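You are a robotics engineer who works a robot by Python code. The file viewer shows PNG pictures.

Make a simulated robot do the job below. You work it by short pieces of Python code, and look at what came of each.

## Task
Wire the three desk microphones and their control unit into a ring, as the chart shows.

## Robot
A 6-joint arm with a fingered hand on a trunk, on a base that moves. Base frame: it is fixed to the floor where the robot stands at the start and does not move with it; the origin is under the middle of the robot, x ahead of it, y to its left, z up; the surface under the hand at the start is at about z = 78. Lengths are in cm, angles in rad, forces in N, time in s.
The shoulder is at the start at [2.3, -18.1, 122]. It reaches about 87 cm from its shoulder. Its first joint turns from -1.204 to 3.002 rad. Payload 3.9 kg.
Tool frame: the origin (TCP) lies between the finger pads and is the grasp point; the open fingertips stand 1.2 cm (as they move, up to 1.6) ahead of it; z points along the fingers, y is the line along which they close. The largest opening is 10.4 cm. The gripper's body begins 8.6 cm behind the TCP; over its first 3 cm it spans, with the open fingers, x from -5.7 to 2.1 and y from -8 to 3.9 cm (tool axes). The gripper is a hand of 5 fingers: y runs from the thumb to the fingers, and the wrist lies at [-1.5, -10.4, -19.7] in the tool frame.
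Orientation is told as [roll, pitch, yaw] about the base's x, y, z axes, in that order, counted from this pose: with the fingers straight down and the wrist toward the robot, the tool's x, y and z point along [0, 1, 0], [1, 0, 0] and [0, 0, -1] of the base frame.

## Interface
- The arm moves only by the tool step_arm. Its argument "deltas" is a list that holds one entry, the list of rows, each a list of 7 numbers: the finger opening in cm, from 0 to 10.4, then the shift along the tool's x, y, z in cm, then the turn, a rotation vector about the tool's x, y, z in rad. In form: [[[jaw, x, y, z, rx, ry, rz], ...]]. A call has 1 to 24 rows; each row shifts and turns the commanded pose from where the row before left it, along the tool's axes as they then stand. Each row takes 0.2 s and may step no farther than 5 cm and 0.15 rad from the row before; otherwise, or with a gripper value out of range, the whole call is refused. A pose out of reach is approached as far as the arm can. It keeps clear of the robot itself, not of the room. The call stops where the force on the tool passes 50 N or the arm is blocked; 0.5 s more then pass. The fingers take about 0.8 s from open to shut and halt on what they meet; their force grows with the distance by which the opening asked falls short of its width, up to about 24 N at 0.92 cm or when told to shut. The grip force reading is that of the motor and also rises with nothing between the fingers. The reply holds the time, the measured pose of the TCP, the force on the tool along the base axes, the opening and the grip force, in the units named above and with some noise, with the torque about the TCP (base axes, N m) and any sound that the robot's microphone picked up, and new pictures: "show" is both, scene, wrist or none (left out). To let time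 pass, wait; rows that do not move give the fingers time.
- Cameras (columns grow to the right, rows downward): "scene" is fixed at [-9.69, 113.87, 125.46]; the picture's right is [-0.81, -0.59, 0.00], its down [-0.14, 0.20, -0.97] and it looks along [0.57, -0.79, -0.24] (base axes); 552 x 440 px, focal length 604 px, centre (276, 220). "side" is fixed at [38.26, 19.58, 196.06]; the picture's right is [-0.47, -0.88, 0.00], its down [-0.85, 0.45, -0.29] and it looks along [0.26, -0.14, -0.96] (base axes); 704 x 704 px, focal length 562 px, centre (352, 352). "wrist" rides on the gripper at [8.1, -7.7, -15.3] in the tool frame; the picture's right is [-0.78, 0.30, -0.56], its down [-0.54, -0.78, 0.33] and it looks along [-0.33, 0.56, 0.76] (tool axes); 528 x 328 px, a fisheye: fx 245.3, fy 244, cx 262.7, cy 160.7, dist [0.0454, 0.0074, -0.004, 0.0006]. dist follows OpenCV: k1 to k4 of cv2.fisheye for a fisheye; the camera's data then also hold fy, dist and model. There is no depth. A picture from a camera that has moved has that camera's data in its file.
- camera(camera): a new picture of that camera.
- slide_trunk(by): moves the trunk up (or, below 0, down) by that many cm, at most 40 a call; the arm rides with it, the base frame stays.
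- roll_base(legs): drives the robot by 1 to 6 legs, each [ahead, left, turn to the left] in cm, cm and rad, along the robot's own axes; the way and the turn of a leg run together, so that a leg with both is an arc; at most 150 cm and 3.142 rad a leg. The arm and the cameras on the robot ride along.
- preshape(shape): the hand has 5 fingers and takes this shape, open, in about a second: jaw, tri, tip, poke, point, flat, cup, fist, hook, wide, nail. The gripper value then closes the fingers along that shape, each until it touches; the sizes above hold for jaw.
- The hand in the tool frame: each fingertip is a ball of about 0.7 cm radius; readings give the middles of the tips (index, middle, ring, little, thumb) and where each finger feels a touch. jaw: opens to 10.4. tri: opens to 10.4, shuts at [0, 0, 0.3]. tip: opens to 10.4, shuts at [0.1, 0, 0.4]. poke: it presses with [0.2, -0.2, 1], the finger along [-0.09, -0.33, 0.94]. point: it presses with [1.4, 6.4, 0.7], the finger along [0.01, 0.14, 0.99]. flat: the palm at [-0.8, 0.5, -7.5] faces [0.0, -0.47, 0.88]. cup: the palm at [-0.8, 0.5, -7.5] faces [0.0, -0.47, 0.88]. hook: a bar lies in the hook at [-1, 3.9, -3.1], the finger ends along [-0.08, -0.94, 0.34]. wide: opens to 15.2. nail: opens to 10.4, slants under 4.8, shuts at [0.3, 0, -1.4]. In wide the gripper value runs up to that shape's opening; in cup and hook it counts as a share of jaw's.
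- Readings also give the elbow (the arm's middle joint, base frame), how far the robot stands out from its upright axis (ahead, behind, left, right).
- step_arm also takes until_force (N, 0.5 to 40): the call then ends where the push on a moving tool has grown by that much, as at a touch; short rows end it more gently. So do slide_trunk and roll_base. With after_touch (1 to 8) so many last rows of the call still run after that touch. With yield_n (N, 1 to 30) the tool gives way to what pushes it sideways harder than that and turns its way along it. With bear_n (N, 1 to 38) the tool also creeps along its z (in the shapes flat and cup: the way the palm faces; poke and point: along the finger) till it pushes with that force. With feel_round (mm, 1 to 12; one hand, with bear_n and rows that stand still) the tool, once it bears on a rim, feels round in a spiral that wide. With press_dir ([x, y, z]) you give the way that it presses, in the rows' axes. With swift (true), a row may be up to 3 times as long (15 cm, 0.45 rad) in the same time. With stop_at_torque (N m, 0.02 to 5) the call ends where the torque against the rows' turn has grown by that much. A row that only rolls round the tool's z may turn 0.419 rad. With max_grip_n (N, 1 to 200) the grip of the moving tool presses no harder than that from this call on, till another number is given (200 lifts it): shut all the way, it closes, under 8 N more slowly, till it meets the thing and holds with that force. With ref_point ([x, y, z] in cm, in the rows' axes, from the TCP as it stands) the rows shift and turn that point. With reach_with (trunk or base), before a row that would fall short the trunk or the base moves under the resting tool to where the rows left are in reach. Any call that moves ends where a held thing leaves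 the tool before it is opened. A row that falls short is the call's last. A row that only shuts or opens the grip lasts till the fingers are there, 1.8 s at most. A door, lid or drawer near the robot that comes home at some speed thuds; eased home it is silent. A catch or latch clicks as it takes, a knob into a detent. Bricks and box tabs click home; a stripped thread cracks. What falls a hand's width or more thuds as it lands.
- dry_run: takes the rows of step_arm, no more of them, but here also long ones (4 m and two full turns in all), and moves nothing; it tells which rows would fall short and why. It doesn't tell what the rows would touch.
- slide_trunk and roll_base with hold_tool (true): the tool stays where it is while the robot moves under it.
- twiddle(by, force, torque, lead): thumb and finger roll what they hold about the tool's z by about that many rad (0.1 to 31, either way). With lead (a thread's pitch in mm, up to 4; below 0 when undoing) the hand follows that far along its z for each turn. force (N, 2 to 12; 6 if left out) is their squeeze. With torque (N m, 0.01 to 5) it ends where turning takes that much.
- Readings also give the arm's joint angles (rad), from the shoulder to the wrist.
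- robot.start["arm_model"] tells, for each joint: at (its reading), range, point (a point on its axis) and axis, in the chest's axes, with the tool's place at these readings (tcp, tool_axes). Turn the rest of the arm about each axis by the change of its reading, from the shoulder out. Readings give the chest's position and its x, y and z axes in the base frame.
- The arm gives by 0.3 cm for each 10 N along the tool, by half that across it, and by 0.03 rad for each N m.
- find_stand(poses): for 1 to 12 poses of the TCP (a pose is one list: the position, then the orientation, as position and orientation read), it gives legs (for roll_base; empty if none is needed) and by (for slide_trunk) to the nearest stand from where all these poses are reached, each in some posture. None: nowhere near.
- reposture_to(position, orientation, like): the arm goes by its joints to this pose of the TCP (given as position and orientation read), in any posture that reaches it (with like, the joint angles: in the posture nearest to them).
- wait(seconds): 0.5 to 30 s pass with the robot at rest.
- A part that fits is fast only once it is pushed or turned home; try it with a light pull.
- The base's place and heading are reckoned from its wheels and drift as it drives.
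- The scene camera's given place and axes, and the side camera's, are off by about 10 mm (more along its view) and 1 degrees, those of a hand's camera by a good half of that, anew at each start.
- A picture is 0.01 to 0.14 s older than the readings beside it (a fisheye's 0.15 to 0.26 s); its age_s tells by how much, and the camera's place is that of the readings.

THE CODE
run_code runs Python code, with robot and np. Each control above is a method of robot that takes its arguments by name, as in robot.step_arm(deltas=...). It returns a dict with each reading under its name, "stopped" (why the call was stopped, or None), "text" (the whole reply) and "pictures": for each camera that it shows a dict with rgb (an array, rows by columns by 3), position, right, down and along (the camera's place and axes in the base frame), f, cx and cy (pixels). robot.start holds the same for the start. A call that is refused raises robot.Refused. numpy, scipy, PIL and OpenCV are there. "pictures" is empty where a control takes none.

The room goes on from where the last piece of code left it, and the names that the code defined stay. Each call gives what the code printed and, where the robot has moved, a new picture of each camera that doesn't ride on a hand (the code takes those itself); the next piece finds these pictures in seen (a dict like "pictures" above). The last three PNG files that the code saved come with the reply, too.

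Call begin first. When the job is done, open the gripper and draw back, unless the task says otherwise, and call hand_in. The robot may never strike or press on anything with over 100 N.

Request:
begin()

```text
The code runs in /workdir/runs/start0.
clock: 0.0
position: [45.31, -38.01, 106.41]
orientation: [0.003, 0.002, 0.0]
contact_force: [0.2, -0.1, -0.4]
wrist_torque: [-0.01, 0.01, -0.01]
gripper_width: 10.36
gripper_force: 0.0
shape: jaw
fingertips: [[0.58, 5.81, 0.34], [-1.14, 5.9, 0.33], [-2.81, 5.95, 0.04], [-4.33, 5.66, -1.9], [-0.02, -5.89, 0.19]]
joint angles: [0.002, 1.752, 0.0, 2.224, 1.218, -0.941, 0.833]
elbow: [5.23, -50.73, 127.86]
trunk travel left (down, up): [-32.5, 13.2]
robot x, y, heading: [0.11, 0.0, 0.002]
stands out: [53.0, 28.4, 28.4, 58.6]
chest position: [-1.71, -0.54, 122.01]
chest axes: [[0.9989, 0.0002, -0.0479], [0.0, 1.0, 0.0038], [0.0479, -0.0038, 0.9988]]
at 0 s; pictures: scene, side
```

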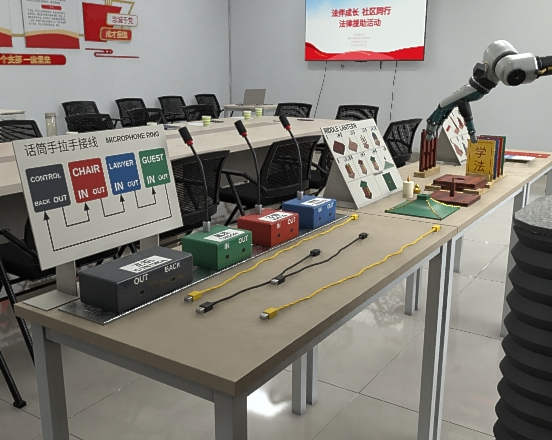

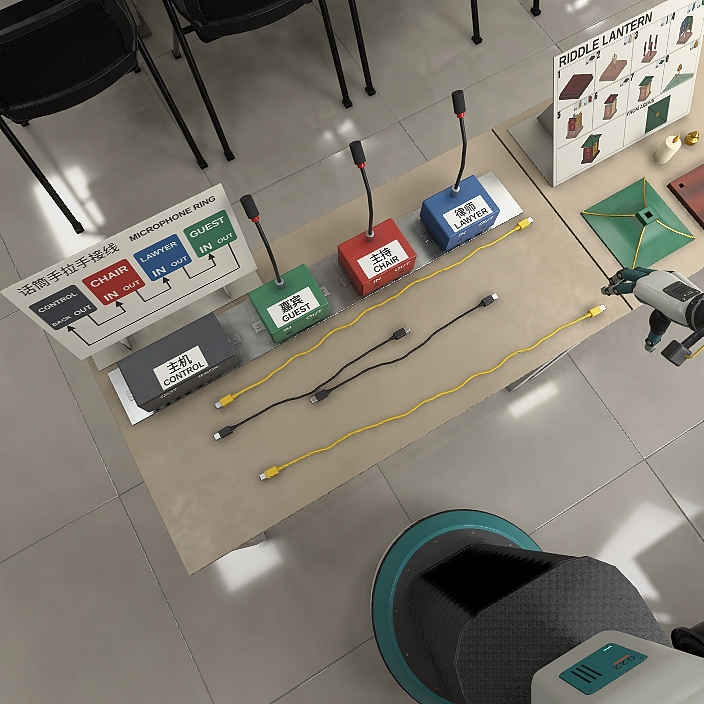

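```python
import numpy as np, cv2, time
from PIL import Image
s=robot.start
for k,v in s.items():
    if k not in('pictures','text'): print(k,v)
for k,p in s['pictures'].items():
    print(k,{a:b for a,b in p.items() if a!='rgb'})
def crop(rgb,x0,y0,x1,y1,z,name):
    im=Image.fromarray(rgb[y0:y1,x0:x1]).resize((int((x1-x0)*z),int((y1-y0)*z)),Image.BICUBIC); im.save(name)
crop(s['pictures']['scene']['rgb'],0,110,460,350,3,'a.png')
crop(s['pictures']['side']['rgb'],0,160,360,500,3.5,'b.png')
crop(s['pictures']['side']['rgb'],300,140,640,440,3.5,'c.png')
```

```text
stopped None
clock 0.0
position [45.31, -38.01, 106.41]
orientation [0.003, 0.002, 0.0]
contact_force [0.2, -0.1, -0.4]
wrist_torque [-0.01, 0.01, -0.01]
gripper_width 10.36
gripper_force 0.0
shape jaw
fingertips [[0.58, 5.81, 0.34], [-1.14, 5.9, 0.33], [-2.81, 5.95, 0.04], [-4.33, 5.66, -1.9], [-0.02, -5.89, 0.19]]
joint angles [0.002, 1.752, 0.0, 2.224, 1.218, -0.941, 0.833]
elbow [5.23, -50.73, 127.86]
trunk travel left (down, up) [-32.5, 13.2]
robot x, y, heading [0.11, 0.0, 0.002]
stands out [53.0, 28.4, 28.4, 58.6]
chest position [-1.71, -0.54, 122.01]
chest axes [[0.9989, 0.0002, -0.0479], [0.0, 1.0, 0.0038], [0.0479, -0.0038, 0.9988]]
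arm_model {'at': [0.00209, 1.75214, 0.0, 2.22442, 1.21911, -0.94091, 0.83339], 'range': [[-1.15192, 2.96706], [-0.40143, 2.56563], [0.0, 0.0], [0.03491, 2.51327], [-2.86234, 2.86234], [-2.00713, 2.00713], [-3.00197, 3.00197]], 'point': [[3.93, -10.69, 0.15], [3.93, -17.66, 0.17], [3.92, -27.42, 2.0], [6.9, -50.19, 6.27], [16.41, -46.73, 5.65], [36.3, -38.55, 6.33], [39.81, -38.57, 2.1]], 'axis': [[-0.0002, -1.0, 0.0038], [-1.0, 0.0002, -0.0027], [0.0, 0.0, 0.0], [-0.0026, 0.1841, 0.9829], [0.7943, 0.5975, -0.1098], [0.5694, -0.6692, 0.4774], [0.639, -0.0049, -0.7692]], 'slides': [False, False, False, False, False, False, False], 'tcp': [47.67, -37.17, -12.88], 'tool_axes': [[-0.0001, 1.0, -0.0065], [0.9989, 0.0004, 0.0474], [0.0474, -0.0065, -0.9989]]}
scene {'position': array([ -9.69, 113.87, 125.46]), 'right': array([-0.8106, -0.5855,  0.    ]), 'down': array([-0.1421,  0.1967, -0.9701]), 'along': array([ 0.568 , -0.7864, -0.2427]), 'f': 604.4, 'cx': 276.0, 'cy': 220.0, 'age_s': 0.049}
wrist {'position': array([ 37.7 , -29.86, 121.86]), 'right': array([ 0.2976, -0.7761,  0.5559]), 'down': array([-0.7752, -0.5364, -0.3339]), 'along': array([ 0.5573, -0.3316, -0.7612]), 'f': 245.3, 'cx': 262.7, 'cy': 160.7, 'fy': 244.0, 'dist': array([ 0.0454,  0.0074, -0.004 ,  0.0006]), 'model': 'fisheye', 'age_s': 0.186}
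side {'position': array([ 38.26,  19.58, 196.06]), 'right': array([-0.4669, -0.8843,  0.    ]), 'down': array([-0.846 ,  0.4467, -0.2911]), 'along': array([ 0.2574, -0.1359, -0.9567]), 'f': 562.3, 'cx': 352.0, 'cy': 352.0, 'age_s': 0.048}
at 0 s; pictures: a.png, b.png, c.png
```

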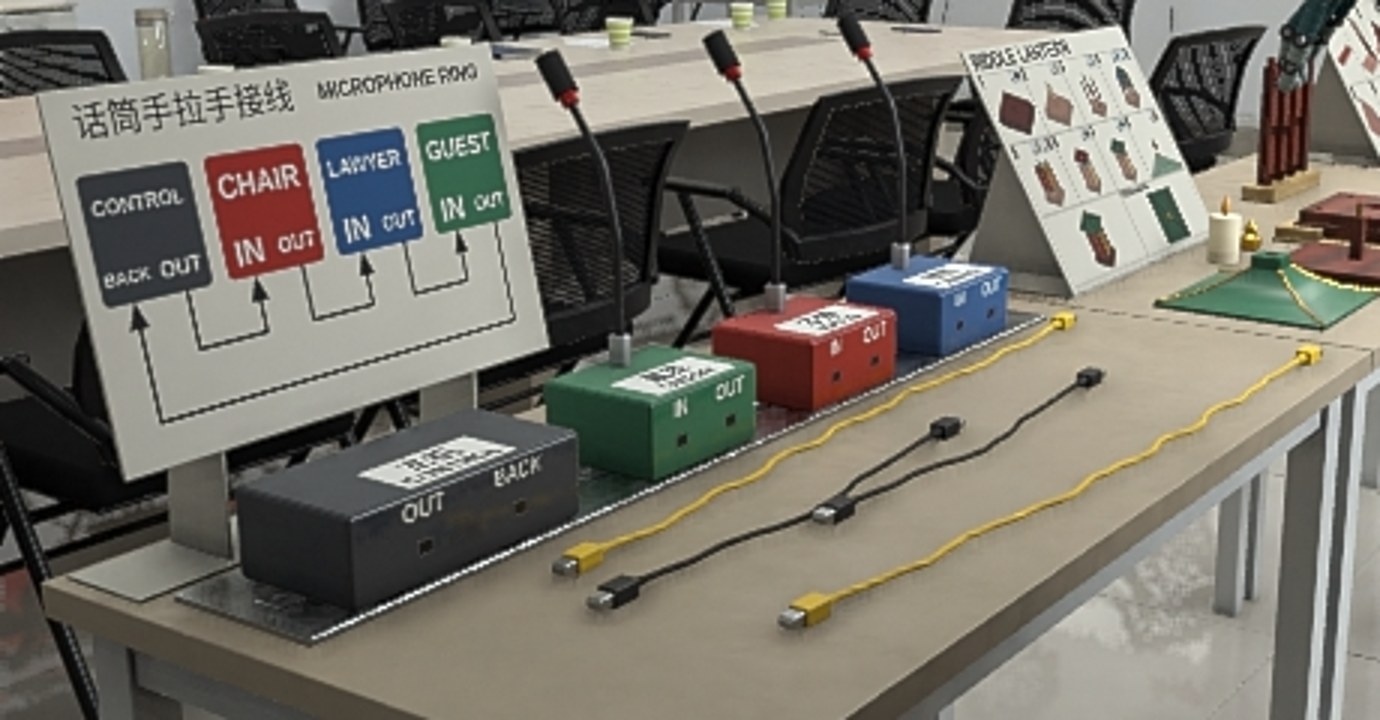

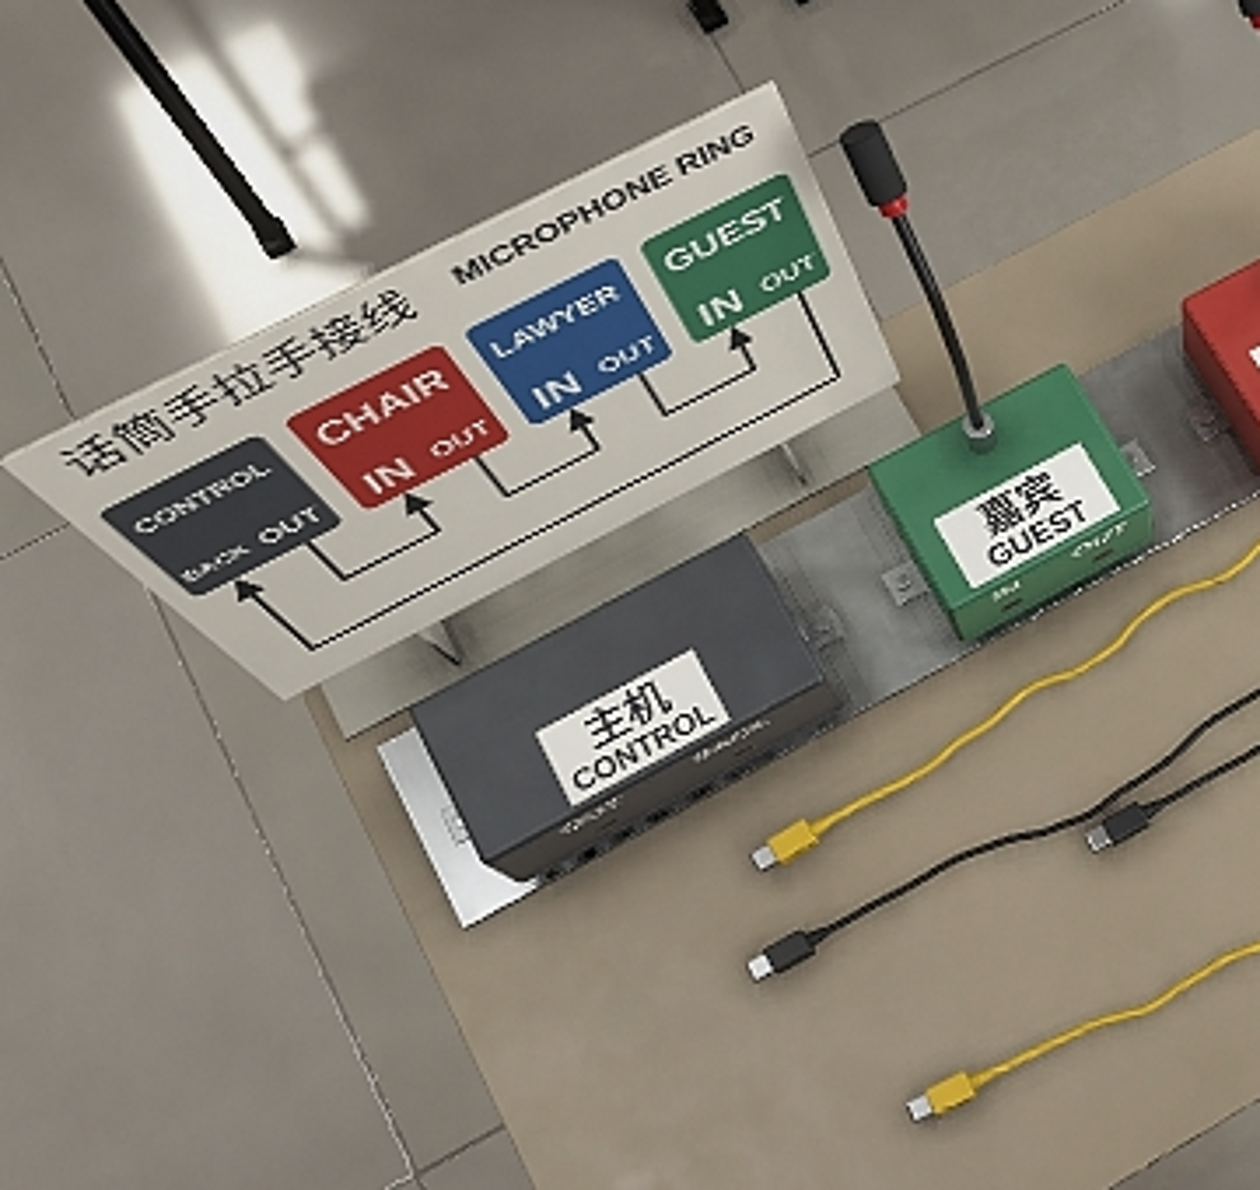

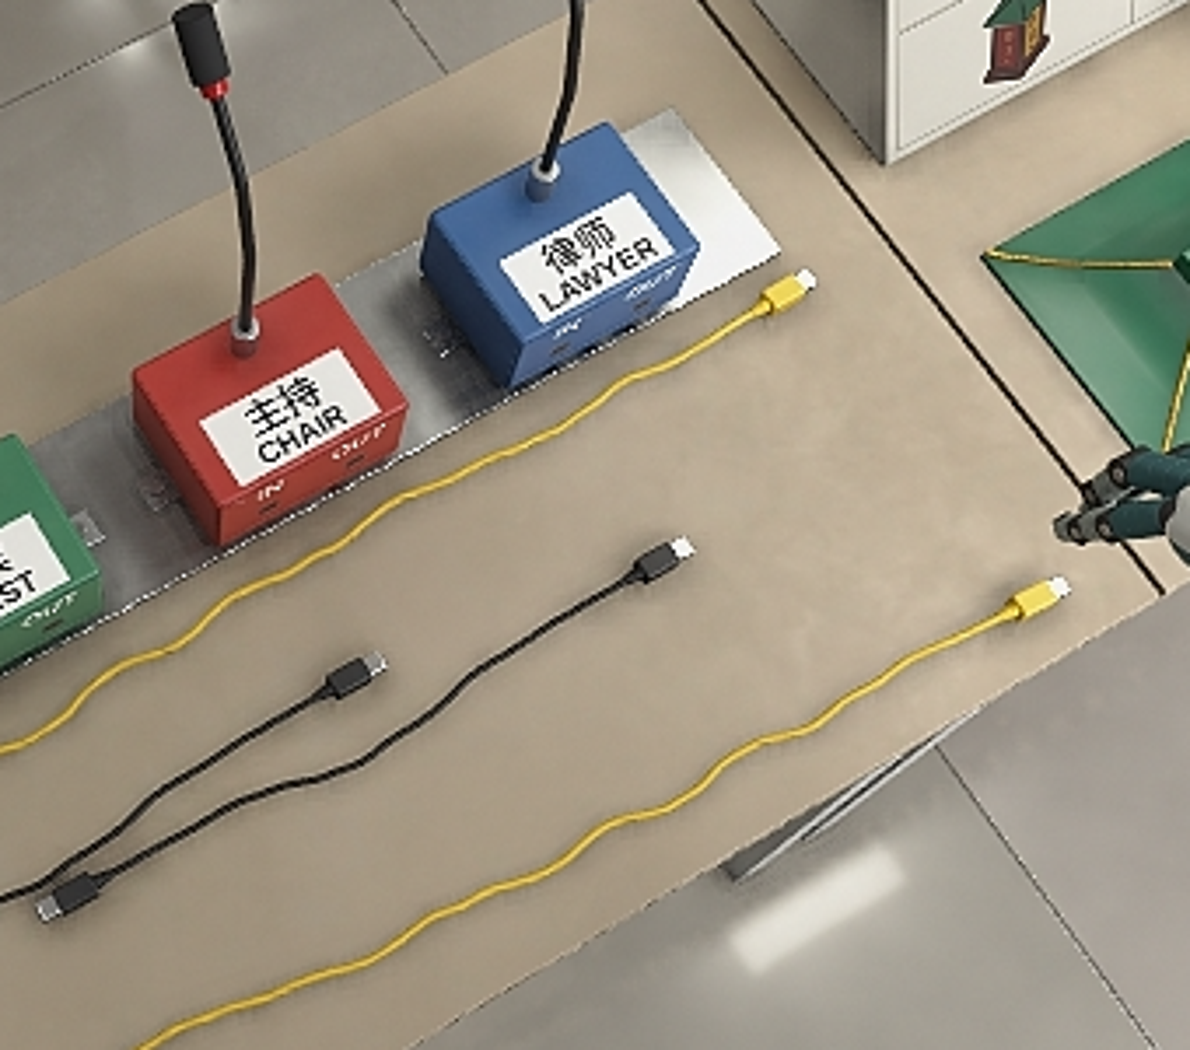

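```python
from scipy.spatial.transform import Rotation as Rot
from scipy.optimize import least_squares
np.set_printoptions(precision=3,suppress=True,linewidth=160)
def ray(p,u,v):
    if p.get('model')=='fisheye':
        K=np.array([[p['f'],0,p['cx']],[0,p['fy'],p['cy']],[0,0,1.]])
        xd=(u-p['cx'])/p['f']; yd=(v-p['cy'])/p['fy']; td=np.hypot(xd,yd); k=p['dist']; t=td
        for i in range(20):
            t2=t*t; t-= (t*(1+k[0]*t2+k[1]*t2**2+k[2]*t2**3+k[3]*t2**4)-td)/(1+3*k[0]*t2+5*k[1]*t2**2+7*k[2]*t2**3+9*k[3]*t2**4)
        sc=np.sin(t)/max(td,1e-9); d=np.array([xd*sc,yd*sc,np.cos(t)])
    else: d=np.array([(u-p['cx'])/p['f'],(v-p['cy'])/p['f'],1.])
    d=d[0]*np.array(p['right'])+d[1]*np.array(p['down'])+d[2]*np.array(p['along'])
    return np.array(p['position']),d/np.linalg.norm(d)
def proj(p,X):
    X=np.asarray(X,float); d=X-np.array(p['position']); x=d@np.array(p['right']); y=d@np.array(p['down']); z=d@np.array(p['along'])
    if p.get('model')=='fisheye':
        r=np.hypot(x,y); t=np.arctan2(r,z); k=p['dist']; t2=t*t; td=t*(1+k[0]*t2+k[1]*t2**2+k[2]*t2**3+k[3]*t2**4); sc=td/np.maximum(r,1e-9)
        return np.stack([p['cx']+p['f']*x*sc,p['cy']+p['fy']*y*sc],-1)
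    return np.stack([p['cx']+p['f']*x/z,p['cy']+p['f']*y/z],-1)
def onz(p,u,v,z):
    o,d=ray(p,u,v); return o+d*(z-o[2])/d[2]
def tri(obs):
    A=np.zeros((3,3)); b=np.zeros(3)
    for p,u,v in obs:
        o,d=ray(p,u,v); M=np.eye(3)-np.outer(d,d); A+=M; b+=M@o
    X=np.linalg.solve(A,b); return X,[np.round(proj(p,X)-[u,v],1) for p,u,v in obs]
S0=s['pictures']['scene']; D0=s['pictures']['side']
a=lambda x,y:(S0,x/3-.5,y/3+110-.5)
b=lambda x,y:(D0,x/3.5-.5,y/3.5+160-.5)
c=lambda x,y:(D0,x/3.5+300-.5,y/3.5+140-.5)
P={'Y1L':(a(585,556),b(793,840)),'B1L':(a(620,590),b(790,950)),'Y2L':(a(812,608),b(950,1093)),'B2L':(a(838,508),c(75,893)),
'B1R':(a(945,428),c(348,678)),'B2R':(a(1090,376),c(657,562)),'Y1R':(a(1064,321),c(783,293)),'Y2R':(a(1308,355),c(1036,599)),
'G_IN':(a(683,440),b(1012,605)),'G_OUT':(a(731,421),b(1102,557)),'C_IN':(a(836,376),c(268,507)),'C_OUT':(a(874,361),c(354,460)),'L_IN':(a(960,326),c(560,348)),'L_OUT':(a(993,313),c(641,304)),
'ctlFL':(a(352,517),b(485,860)),'ctlFR':(a(577,431),b(825,680)),'mic_g':(a(550,55),b(860,128)),'micbase':(a(621,338),b(980,430))}
for k,v in P.items(): print(k,*tri(v))
for uv in [(190,574),(632,309),(492,130),(85,362)]: print(uv,onz(D0,*uv,78))
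Image.fromarray(s['pictures']['wrist']['rgb']).resize((1056,656),Image.BICUBIC).save('w.png')
```

```text
Y1L [71.576 30.785 81.311] [array([-3.7, -1. ]), array([3.4, 1.7])]
B1L [65.739 33.669 81.18 ] [array([-3.7, -0.9]), array([3.2, 1.6])]
Y2L [53.909 28.954 81.192] [array([-3.9, -0.7]), array([3.2, 1.9])]
B2L [63.322 12.963 81.226] [array([-3.3, -0.5]), array([3. , 1.8])]
B1R [67.473 -8.011 81.289] [array([-3.1, -0.4]), array([3. , 1.9])]
B2R [ 65.065 -28.827  81.437] [array([-2.9, -0.2]), array([3.1, 2. ])]
Y1R [ 77.285 -46.148  81.441] [array([-2.8, -0.2]), array([3.2, 2. ])]
Y2R [ 52.036 -48.526  81.132] [array([-2.6,  0.1]), array([2.9, 1.9])]
G_IN [77.904 13.019 83.768] [array([-3.1, -0.7]), array([3.1, 1.7])]
G_OUT [78.143  6.851 83.717] [array([-3. , -0.6]), array([3. , 1.7])]
C_IN [78.893 -8.483 83.844] [array([-2.8, -0.5]), array([2.9, 1.8])]
C_OUT [ 79.216 -14.756  83.761] [array([-2.7, -0.4]), array([2.9, 1.8])]
L_IN [ 79.827 -30.129  83.789] [array([-2.7, -0.3]), array([3.1, 1.9])]
L_OUT [ 79.981 -36.34   83.847] [array([-3. , -0.3]), array([3.4, 2.1])]
ctlFL [76.771 45.793 87.467] [array([-4.1, -1.4]), array([4. , 1.6])]
ctlFR [77.575 24.763 87.5  ] [array([-2.9, -0.8]), array([2.9, 1.5])]
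mic_g [ 93.158  10.351 112.18 ] [array([-3. , -1.2]), array([4.1, 2.2])]
micbase [86.346 10.334 90.038] [array([-2.5, -0.7]), array([2.7, 1.5])]
(190, 574) [44.64  52.105 78.   ]
(632, 309) [ 49.58 -57.54  78.  ]
(492, 130) [104.902 -55.094  78.   ]
(85, 362) [95.218 55.413 78.   ]
at 0 s; pictures: w.png
```

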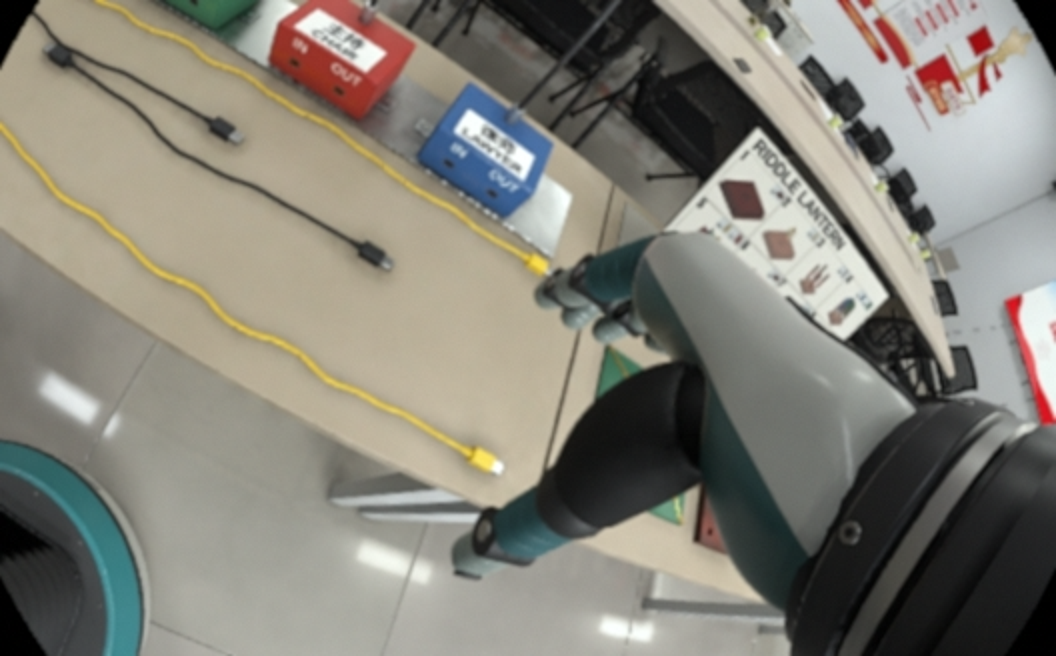

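```python
R0=np.array([[0,1,0],[1,0,0],[0,0,-1.]])
def RM(o): return Rot.from_euler('xyz',o).as_matrix()@R0
def OR(R): return Rot.from_matrix(R@R0.T).as_euler('xyz')
last=dict(s); JAW=10.4
def upd(r):
    global last
    last=r; return r
def pose(r=None):
    r=r or last
    return np.array(r['position'],float),RM(r['orientation'])
def brief(r=None):
    r=r or last
    print('t',r['clock'],'p',r['position'],'o',r['orientation'],'F',r['contact_force'],'T',r['wrist_torque'],'w',r['gripper_width'],'g',r['gripper_force'],'stop',r['stopped'],'q',r['joint angles'])
    ex={k:v for k,v in r.items() if k not in s and k not in('text','pictures')}
    if ex: print('   ',ex)
def mkrows(p0,Ra,p1,Rb,jaw,step=3.0,astep=0.11,n=None):
    rv=Rot.from_matrix(Ra.T@Rb).as_rotvec()
    if n is None: n=max(1,int(np.ceil(max(np.linalg.norm(p1-p0)/step,np.linalg.norm(rv)/astep))))
    rows=[];R=Ra.copy();dR=Rot.from_rotvec(rv/n).as_matrix()
    for i in range(n):
        rows.append([float(jaw)]+[float(x) for x in R.T@((p1-p0)/n)]+[float(x) for x in rv/n]); R=R@dR
    return rows
def go(p,R=None,jaw=None,step=3.0,astep=0.11,**kw):
    global JAW
    if jaw is not None: JAW=jaw
    p0,Ra=pose(); p=np.array(p,float)
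    if R is None: R=Ra
    elif np.shape(R)==(3,): R=RM(R)
    rows=mkrows(p0,Ra,p,R,JAW,step,astep)
    for i in range(0,len(rows),24):
        r=upd(robot.step_arm(deltas=[rows[i:i+24]],**kw))
        if r['stopped']: print('STOP',r['stopped']); break
    return r
def grip(j,n=1,**kw):
    global JAW
    JAW=j
    return upd(robot.step_arm(deltas=[[[j,0,0,0,0,0,0]]*n],**kw))
for sh in ['tip','tri','nail','jaw']:
    r=upd(robot.preshape(shape=sh)); print(sh,r['gripper_width'],r['fingertips'])
    for j in (4,1.6):
        r=grip(j,2); print('  ',j,r['gripper_width'],r['fingertips'])
print(r['text'])
r=robot.camera(camera='wrist'); print(r.keys()); print(r['text'])
```

```text
tip 10.31 [[0.13, 5.89, 0.35], [-0.87, -0.33, -4.19], [-2.49, -0.85, -5.12], [-3.71, -0.96, -5.4], [-0.02, -5.89, 0.19]]
   4 4.12 [[0.0, 2.77, 0.37], [-0.93, -0.42, -4.68], [-2.48, -0.65, -5.54], [-3.75, -0.78, -6.12], [-0.03, -2.71, 0.26]]
   1.6 1.49 [[0.04, 1.4, 0.39], [-0.93, -0.42, -4.68], [-2.48, -0.65, -5.54], [-3.66, -0.8, -6.19], [0.0, -1.59, 0.3]]
tri 9.55 [[0.76, 5.64, 0.25], [-1.0, 5.44, 0.38], [-2.48, -0.65, -5.54], [-3.66, -0.8, -6.19], [-0.01, -5.78, 0.17]]
   4 4.04 [[0.73, 2.56, 0.49], [-0.93, 2.62, 0.37], [-2.48, -0.65, -5.54], [-3.57, -0.79, -6.12], [0.03, -2.8, 0.28]]
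   1.6 1.46 [[0.93, 1.41, 0.4], [-0.94, 1.44, 0.33], [-2.56, -0.71, -5.7], [-3.62, -0.89, -6.19], [-0.06, -1.44, 0.28]]
nail 9.72 [[0.1, 5.84, 0.33], [-0.91, -0.36, -4.27], [-2.56, -0.71, -5.7], [-3.62, -0.89, -6.19], [0.02, -5.94, 0.2]]
   4 4.11 [[0.05, 2.71, -1.39], [-0.94, -0.39, -4.73], [-2.57, -0.7, -5.53], [-3.73, -0.81, -6.14], [0.11, -2.79, -1.49]]
   1.6 1.54 [[0.34, 1.52, -1.4], [-0.94, -0.39, -4.73], [-2.57, -0.7, -5.53], [-3.66, -0.7, -6.19], [0.3, -1.48, -1.47]]
jaw 9.6 [[0.62, 5.8, 0.28], [-1.11, 5.29, 0.41], [-2.79, 5.22, 0.16], [-4.3, 4.84, -1.45], [0.06, -5.79, 0.21]]
   4 3.84 [[0.64, 2.64, 0.39], [-1.13, 2.85, 0.38], [-2.77, 2.78, -0.05], [-4.23, 3.06, -1.17], [0.0, -2.54, 0.24]]
   1.6 1.41 [[0.66, 1.53, 0.41], [-1.15, 1.5, 0.42], [-2.71, 1.52, 0.0], [-4.29, 1.79, -1.26], [0.02, -1.59, 0.33]]
clock: 17.0
position: [45.52, -37.91, 106.68]
orientation: [0.003, 0.002, 0.0]
contact_force: [0.4, 0.5, -0.7]
mean force: [-0.04, -0.07, 0.17]
wrist_torque: [0.02, 0.0, 0.02]
gripper_width: 1.41
gripper_force: 0.0
shape: jaw
fingertips: [[0.66, 1.53, 0.41], [-1.15, 1.5, 0.42], [-2.71, 1.52, 0.0], [-4.29, 1.79, -1.26], [0.02, -1.59, 0.33]]
joint angles: [-0.002, 1.77, 0.0, 2.225, 1.227, -0.929, 0.841]
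elbow: [5.39, -50.52, 128.19]
joints allow a turn about the tool's z of: [1.047, -0.349]
trunk travel left (down, up): [-32.5, 13.2]
robot x, y, heading: [0.11, 0.0, 0.002]
stands out: [50.8, 28.4, 28.4, 58.5]
chest position: [-1.72, -0.54, 122.01]
chest axes: [[0.9989, 0.0002, -0.0479], [0.0, 1.0, 0.0038], [0.0479, -0.0038, 0.9988]]
dict_keys(['stopped', 'text', 'taken', 'pictures'])
taken
at 17 s; pictures: scene, side
```

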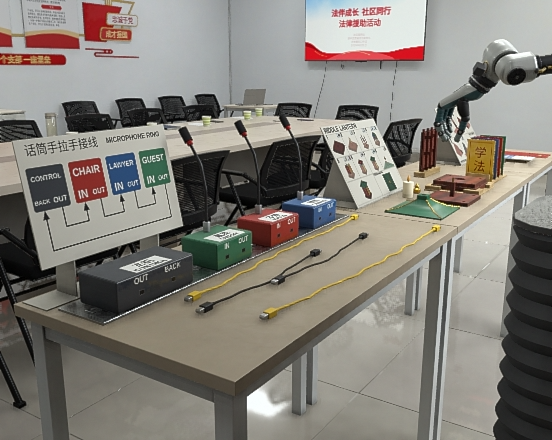

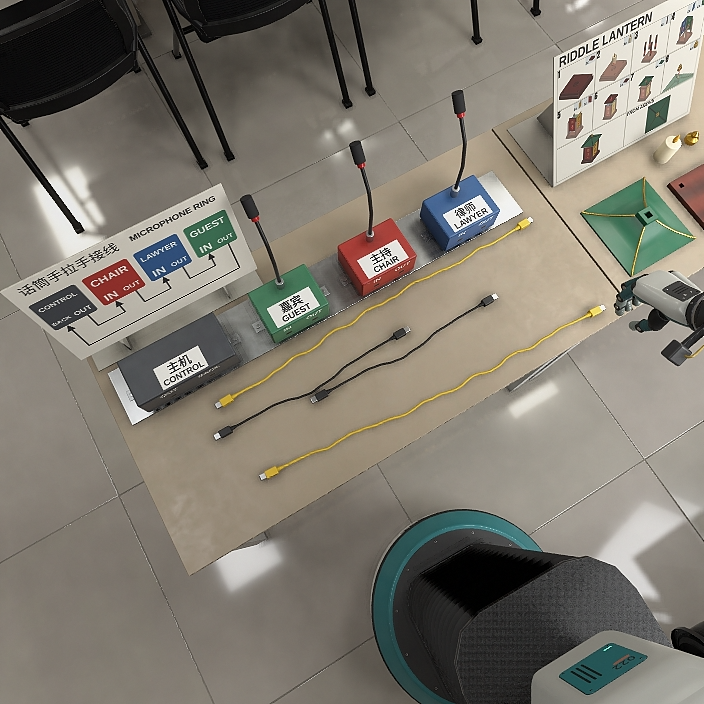

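```python
AM=s['arm_model']
q0=np.array(AM['at']);PT=np.array(AM['point']);AX=np.array(AM['axis']);RG=np.array(AM['range'])
print(np.array(AM['tool_axes']))
def rod(a,t):
    K=np.array([[0,-a[2],a[1]],[a[2],0,-a[0]],[-a[1],a[0],0]]); return np.eye(3)+np.sin(t)*K+(1-np.cos(t))*K@K
AXn=[a/ (np.linalg.norm(a) or 1) for a in AX]
TA=np.array(AM['tool_axes']).T
def fk(q,cp,cR,full=False):
    R=np.eye(3);t=np.zeros(3);pts=[];axs=[]
    for i in range(7):
        pts.append(cp+cR@(R@PT[i]+t)); axs.append(cR@R@AXn[i])
        if i==2: continue
        Ri=rod(AXn[i],q[i]-q0[i]); t=t+R@(PT[i]-Ri@PT[i]); R=R@Ri
    p=cp+cR@(R@np.array(AM['tcp'])+t); Rt=cR@R@TA
    return (p,Rt,np.array(pts),np.array(axs)) if full else (p,Rt)
def chest(r=None):
    r=r or last
    return np.array(r['chest position']),np.array(r['chest axes']).T
print(fk(np.array(last['joint angles']),*chest()),pose())
IDX=[0,1,3,4,5,6]
def ik(p,R,cp,cR,qi,it=60):
    q=np.array(qi,float)
    for k in range(it):
        pp,Rt,pts,axs=fk(q,cp,cR,True)
        e=np.r_[p-pp,30*Rot.from_matrix(R@Rt.T).as_rotvec()]
        if np.linalg.norm(e)<0.01: return q,True
        J=np.array([np.r_[np.cross(axs[i],pp-pts[i]),30*axs[i]] for i in IDX]).T
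        dq=J.T@np.linalg.solve(J@J.T+1.0*np.eye(6),e); m=np.abs(dq).max()
        if m>0.4: dq*=0.4/m
        q[IDX]+=dq; q=np.clip(q,RG[:,0],RG[:,1])
    return q,np.linalg.norm(e)<0.1
def margin(q): return min(min(q[i]-RG[i,0],RG[i,1]-q[i]) for i in IDX)
rng=np.random.default_rng(0)
def allik(p,R,cp,cR,n=14):
    out=[]
    for k in range(n):
        q,ok=ik(p,R,cp,cR,rng.uniform(RG[:,0],RG[:,1]),40)
        if ok and not any(np.abs(q-o).max()<0.1 for o in out): out.append(q)
    return out
cp,cR=chest()
for X in ([62,-20,82],[62,10,82]):
  for yaw in np.radians([-135,-90,-45,0,45,90,135,180]):
    sols=allik(np.array(X,float),RM([0,0,yaw]),cp+[15,0,0],cR)
    print(X,int(np.degrees(yaw)))
    for q in sols: print('     ',q.round(2),'elbow',fk(q,cp+[15,0,0],cR,True)[2][3].round(0))
```

```text
[[-0.     1.    -0.006]
 [ 0.999  0.     0.047]
 [ 0.047 -0.006 -0.999]]
(array([ 45.301, -37.551, 106.904]), array([[ 0.   ,  1.   , -0.001],
       [ 1.   , -0.   , -0.003],
       [-0.003, -0.001, -1.   ]])) (array([ 45.52, -37.91, 106.68]), array([[ 0.   ,  1.   , -0.002],
       [ 1.   ,  0.   ,  0.003],
       [ 0.003, -0.002, -1.   ]]))
[62, -20, 82] -135
[62, -20, 82] -90
      [ 0.41 -0.34  0.    1.43 -0.99 -1.78  1.47] elbow [31. -7. 94.]
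[62, -20, 82] -45
      [ 0.21 -0.34  0.    1.76 -0.77 -1.42  0.67] elbow [25. -7. 92.]
[62, -20, 82] 0
      [ 0.16 -0.12  0.    1.97 -0.1  -1.44 -0.05] elbow [ 24. -14.  90.]
[62, -20, 82] 45
      [ 0.27  0.48  0.    1.62 -2.22  1.36  2.39] elbow [ 27. -33.  94.]
      [ 0.25  0.18  0.    1.92  0.62 -1.59 -0.59] elbow [ 27. -24.  91.]
[62, -20, 82] 90
      [ 0.48  0.22  0.    1.62  0.93 -1.94 -1.26] elbow [ 33. -25.  94.]
      [ 0.51  0.39  0.    1.25 -2.13  1.77  1.57] elbow [ 34. -31.  96.]
[62, -20, 82] 135
[62, -20, 82] 180
[62, 10, 82] -135
[62, 10, 82] -90
[62, 10, 82] -45
[62, 10, 82] 0
[62, 10, 82] 45
[62, 10, 82] 90
      [ 0.53 -0.29  0.    1.27 -2.76  1.67  1.75] elbow [35. -9. 95.]
[62, 10, 82] 135
      [ 0.85 -0.29  0.    0.72 -2.78  1.88  1.09] elbow [ 42.  -9. 102.]
[62, 10, 82] 180
at 17 s; pictures: none, as the robot has not moved
```

```python
def dry(p,R,jaw=None):
    p0,Ra=pose()
    if np.shape(R)==(3,): R=RM(R)
    rows=mkrows(p0,Ra,np.array(p,float),R,JAW if jaw is None else jaw,n=12)
    r=robot.dry_run(deltas=[rows]); return r
def pathq(p,R,n=15,q=None,start=None,ch=None):
    p0,Ra=start or pose(); cp,cR=ch or chest()
    if np.shape(R)==(3,): R=RM(R)
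    q=np.array(last['joint angles']) if q is None else q
    rv=Rot.from_matrix(Ra.T@R).as_rotvec(); mm=9;allok=True
    for i in range(1,n+1):
        q,ok=ik(p0+(np.array(p)-p0)*i/n,Ra@Rot.from_rotvec(rv*i/n).as_matrix(),cp,cR,q); mm=min(mm,margin(q)); allok&=ok
    return allok,round(mm,2),q.round(2)
r=upd(robot.preshape(shape='tip')); grip(1.6)
for X in ([55,0,145],[58,-5,145],[60,0,140]):
  for o in ([0,-1.57,0],[0,-1.57,0.5],[0,-1.3,0.5]):
    print(X,o,pathq(X,o))
print(dry([58,-5,145],[0,-1.57,0.5])['text'])
```

```text
[55, 0, 145] [0, -1.57, 0] (np.False_, np.float64(0.0), array([-0.16,  2.57,  0.  ,  2.5 ,  0.32, -1.33,  3.  ]))
[55, 0, 145] [0, -1.57, 0.5] (np.False_, np.float64(0.0), array([-0.24,  2.57,  0.  ,  2.16, -0.34, -1.47,  3.  ]))
[55, 0, 145] [0, -1.3, 0.5] (np.False_, np.float64(0.0), array([-0.1 ,  2.57,  0.  ,  2.05, -0.49, -1.01,  3.  ]))
[58, -5, 145] [0, -1.57, 0] (np.False_, np.float64(0.0), array([-0.25,  2.57,  0.  ,  2.4 ,  0.32, -1.48,  3.  ]))
[58, -5, 145] [0, -1.57, 0.5] (np.False_, np.float64(0.0), array([-0.29,  2.57,  0.  ,  1.96, -0.52, -1.34,  3.  ]))
[58, -5, 145] [0, -1.3, 0.5] (np.False_, np.float64(0.0), array([-0.16,  2.57,  0.  ,  1.88, -0.66, -0.9 ,  3.  ]))
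[60, 0, 140] [0, -1.57, 0] (np.False_, np.float64(0.0), array([-0.33,  2.57,  0.  ,  2.49,  0.38, -1.36,  3.  ]))
[60, 0, 140] [0, -1.57, 0.5] (np.False_, np.float64(0.0), array([-0.44,  2.57,  0.  ,  2.07, -0.34, -1.57,  3.  ]))
[60, 0, 140] [0, -1.3, 0.5] (np.False_, np.float64(0.0), array([-0.3 ,  2.57,  0.  ,  1.99, -0.47, -1.12,  3.  ]))
would fall short: row 8, 9, 10, 11, 12 (row 8: joint 6 at its end (1 is at the shoulder); short by 3.1 cm and 0.087 rad; another posture of the arm reaches the last pose; with reach_with the robot looks for a place from which the rows are in reach)
fingertips at the last pose, as now bent (base frame): [[57.8, -4.6, 145.4], [53.8, -8.0, 144.5], [53.9, -9.8, 144.2], [53.9, -11.0, 144.1], [57.7, -4.7, 144.1]]
at 20 s; pictures: scene, side
```

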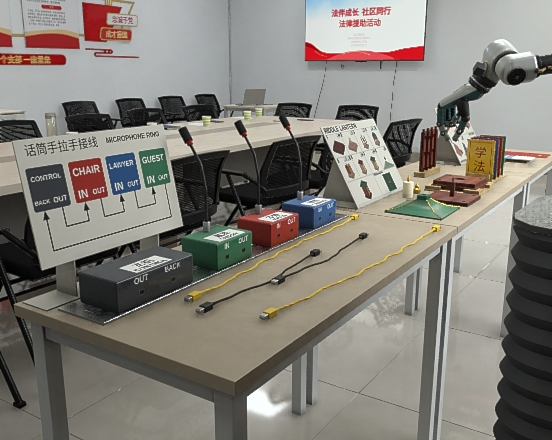

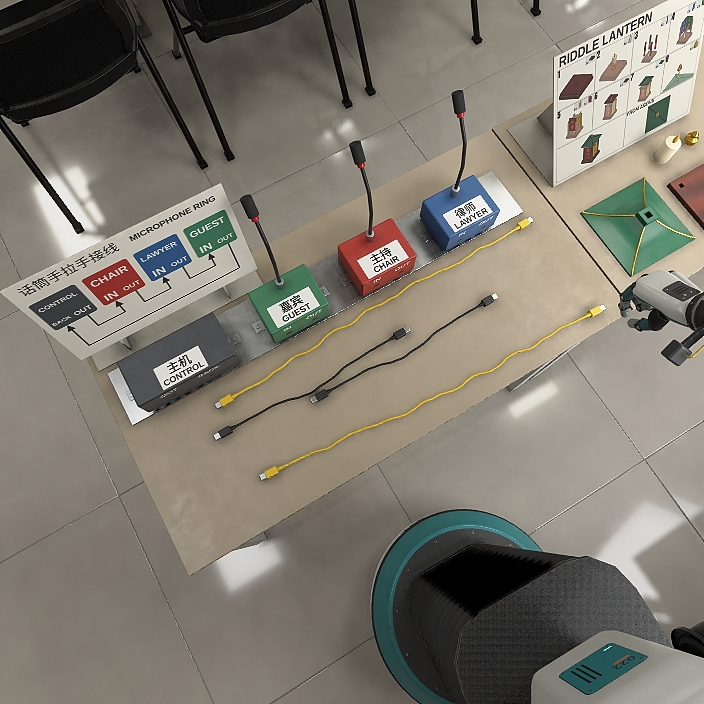

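```python
for X,o in (([58,-5,148],[0,-1.57,0.5]),([58,0,148],[1.57,0,0]),([55,5,100],[0,0,1.57]),([60,-10,100],[0,0,1.57])):
    print(X,o,pathq(X,o))
    for q in allik(np.array(X,float),RM(o),*chest(),n=20): print('    ',q.round(2))
print(pathq([52,-25,125],[0,-0.4,0.3]))
```

```text
[58, -5, 148] [0, -1.57, 0.5] (np.False_, np.float64(0.0), array([-0.24,  2.57,  0.  ,  1.92, -0.52, -1.25,  3.  ]))
     [ 1.12  0.08  0.    1.75 -2.4   0.65  2.91]
     [ 1.1  -0.31  0.    1.97  0.35 -0.88 -0.22]
[58, 0, 148] [1.57, 0, 0] (np.False_, np.float64(0.0), array([-0.15,  2.57,  0.  ,  1.24,  2.86, -1.06,  0.24]))
     [ 1.43  0.11  0.    1.26 -2.05  1.31 -2.  ]
     [ 1.4  -0.06  0.    1.63  0.87 -1.48  1.45]
[55, 5, 100] [0, 0, 1.57] (np.False_, np.float64(0.0), array([-0.87,  2.57,  0.  ,  1.84,  1.4 ,  0.81,  0.55]))
     [ 0.99 -0.16  0.    1.09 -2.57  1.89  1.93]
[60, -10, 100] [0, 0, 1.57] (np.False_, np.float64(0.0), array([-1.01,  2.57,  0.  ,  1.34,  0.72,  0.97,  0.96]))
     [ 1.14  0.13  0.    0.8  -2.4   1.88  1.7 ]
(True, np.float64(0.16), array([-0.  ,  2.4 ,  0.  ,  2.17,  1.1 , -0.13,  1.25]))
at 20 s; pictures: none, as the robot has not moved
```

```python
r=go([52,-28,124],[0,-0.35,0.2]); brief()
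q,ok=ik(np.array([58,-10,148.]),RM([0,-1.57,0.5]),*chest(),[1.1,-0.31,0,1.97,0.35,-0.88,-0.22]); print(q,ok)
r=upd(robot.reposture_to(position=[58,-10,148],orientation=[0,-1.55,0.5],like=[float(x) for x in q])); brief()
def cam(n): return robot.camera(camera=n)['pictures'][n]
def zoom(p,X,h,z,name=None):
    u,v=proj(p,X); 
    M=np.array([[z,0,z*(h-u)],[0,z,z*(h-v)]]); im=cv2.warpAffine(p['rgb'],M,(int(2*h*z),int(2*h*z)),flags=cv2.INTER_CUBIC)
    if name: Image.fromarray(im).save(name)
    return im
p=cam('side'); zoom(p,pose()[0],150,3,'a.png')
p=cam('wrist'); Image.fromarray(p['rgb']).resize((1056,656),Image.BICUBIC).save('w.png')
```

```text
t 22.3 p [51.7, -27.98, 123.85] o [0.002, -0.349, 0.201] F [0.2, 0.1, -0.3] T [0.01, 0.0, 0.01] w 1.57 g 0.0 stop None q [0.017, 2.393, 0.0, 2.182, 1.246, -0.246, 1.155]
    {"joints allow a turn about the tool's z of": [0.524, 0.0]}
[ 1.095 -0.107  0.     2.001  0.474 -0.866 -0.11 ] True
Traceback (most recent call last):
  File "code7", line 4, in <module>
    r=upd(robot.reposture_to(position=[58,-10,148],orientation=[0,-1.55,0.5],like=[float(x) for x in q])); brief()
          ~~~~~~~~~~~~~~~~~~^^^^^^^^^^^^^^^^^^^^^^^^^^^^^^^^^^^^^^^^^^^^^^^^^^^^^^^^^^^^^^^^^^^^^^^^^^^^
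Refused: it found no way there; nothing moved
at 22 s; pictures: scene, side
```

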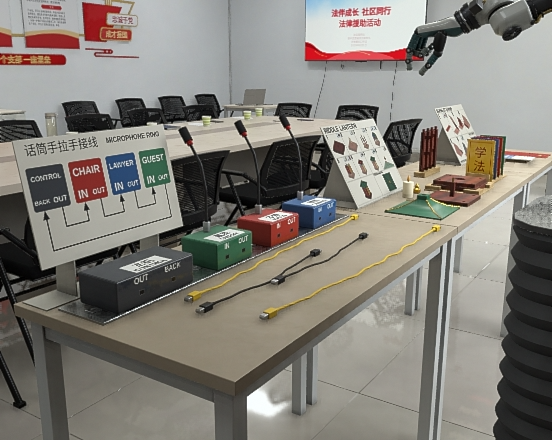

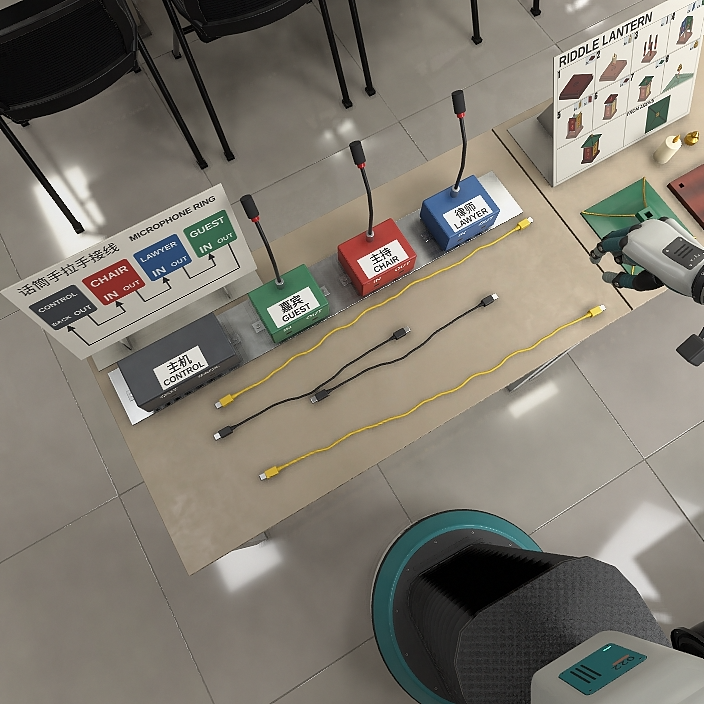

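```python
def cam(n): return robot.camera(camera=n)['pictures'][n]
def zoom(p,X,h,z,name=None):
    u,v=proj(p,X); 
    M=np.array([[z,0,z*(h-u)],[0,z,z*(h-v)]]); im=cv2.warpAffine(p['rgb'],M,(int(2*h*z),int(2*h*z)),flags=cv2.INTER_CUBIC)
    if name: Image.fromarray(im).save(name)
    return im
def jpath(qa,qb,n=8):
    for t in np.linspace(0,1,n+1):
        qq=qa+(qb-qa)*t; p,R,pts,axs=fk(qq,*chest(),True); print(round(t,2),p.round(0),OR(R).round(2),'elbow',pts[3].round(0),'wrist',pts[5].round(0),'cam',(p+R@[8.1,-7.7,-15.3]).round(0))
qa=np.array(last['joint angles']); jpath(qa,q)
```

```text
0.0 [ 52. -28. 124.] [-0.   -0.35  0.2 ] elbow [  6. -41. 146.] wrist [ 36. -32. 139.] cam [ 38. -22. 136.]
0.12 [ 52. -31. 128.] [ 0.01 -0.55  0.23] elbow [  4. -47. 138.] wrist [ 34. -37. 139.] cam [ 36. -27. 137.]
0.25 [ 52. -34. 130.] [ 0.02 -0.75  0.25] elbow [  4. -51. 129.] wrist [ 33. -41. 137.] cam [ 35. -30. 136.]
0.38 [ 54. -35. 131.] [ 0.03 -0.93  0.25] elbow [  6. -51. 120.] wrist [ 33. -43. 135.] cam [ 35. -32. 135.]
0.5 [ 55. -34. 133.] [ 0.07 -1.09  0.23] elbow [ 12. -48. 112.] wrist [ 34. -42. 132.] cam [ 37. -32. 133.]
0.62 [ 57. -31. 135.] [ 0.13 -1.24  0.19] elbow [ 18. -43. 106.] wrist [ 37. -40. 131.] cam [ 39. -29. 133.]
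0.75 [ 59. -26. 138.] [ 0.24 -1.36  0.12] elbow [ 25. -34. 104.] wrist [ 40. -35. 131.] cam [ 41. -24. 134.]
0.88 [ 60. -19. 142.] [ 0.39 -1.47  0.03] elbow [ 30. -25. 105.] wrist [ 41. -28. 134.] cam [ 42. -18. 136.]
1.0 [ 58. -10. 148.] [ 0.11 -1.57  0.39] elbow [ 32. -15. 108.] wrist [ 41. -21. 138.] cam [ 41. -10. 140.]
at 22 s; pictures: none, as the robot has not moved
```

```python
def repq(qq):
    p,R=fk(qq,*chest())
    return upd(robot.reposture_to(position=[float(x) for x in p],orientation=[float(x) for x in OR(R)],like=[float(x) for x in qq]))
for t in (0.3,0.55,0.75,0.9):
    try: repq(qa+(q-qa)*t); brief()
    except robot.Refused as e: print(t,e)
p=cam('side'); zoom(p,pose()[0],150,3,'a.png')
p=cam('wrist'); Image.fromarray(p['rgb']).resize((1056,656),Image.BICUBIC).save('w.png')
```

```text
t 26.6 p [52.83, -34.61, 130.73] o [0.022, -0.804, 0.251] F [-1.3, -0.2, 1.0] T [-0.01, -0.01, -0.04] w 1.57 g 0.0 stop None q [0.325, 1.834, 0.0, 2.108, 1.063, -0.326, 0.881]
t 29.2 p [56.9, -33.4, 130.01] o [0.105, -1.138, 0.207] F [-0.5, -0.6, -0.2] T [-0.02, 0.0, 0.0] w 1.57 g 0.0 stop None q [0.037, 2.171, 0.0, 2.082, 2.374, 0.538, -0.23]
t 35.3 p [60.02, -26.17, 134.21] o [0.257, -1.342, 0.104] F [-0.1, 0.1, 0.1] T [0.01, 0.01, 0.01] w 1.57 g 0.1 stop None q [-0.264, 2.361, 0.0, 1.73, -1.07, -0.883, -2.84]
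0.9 it found no way there; nothing moved
at 35 s; pictures: scene, side, a.png, w.png
```

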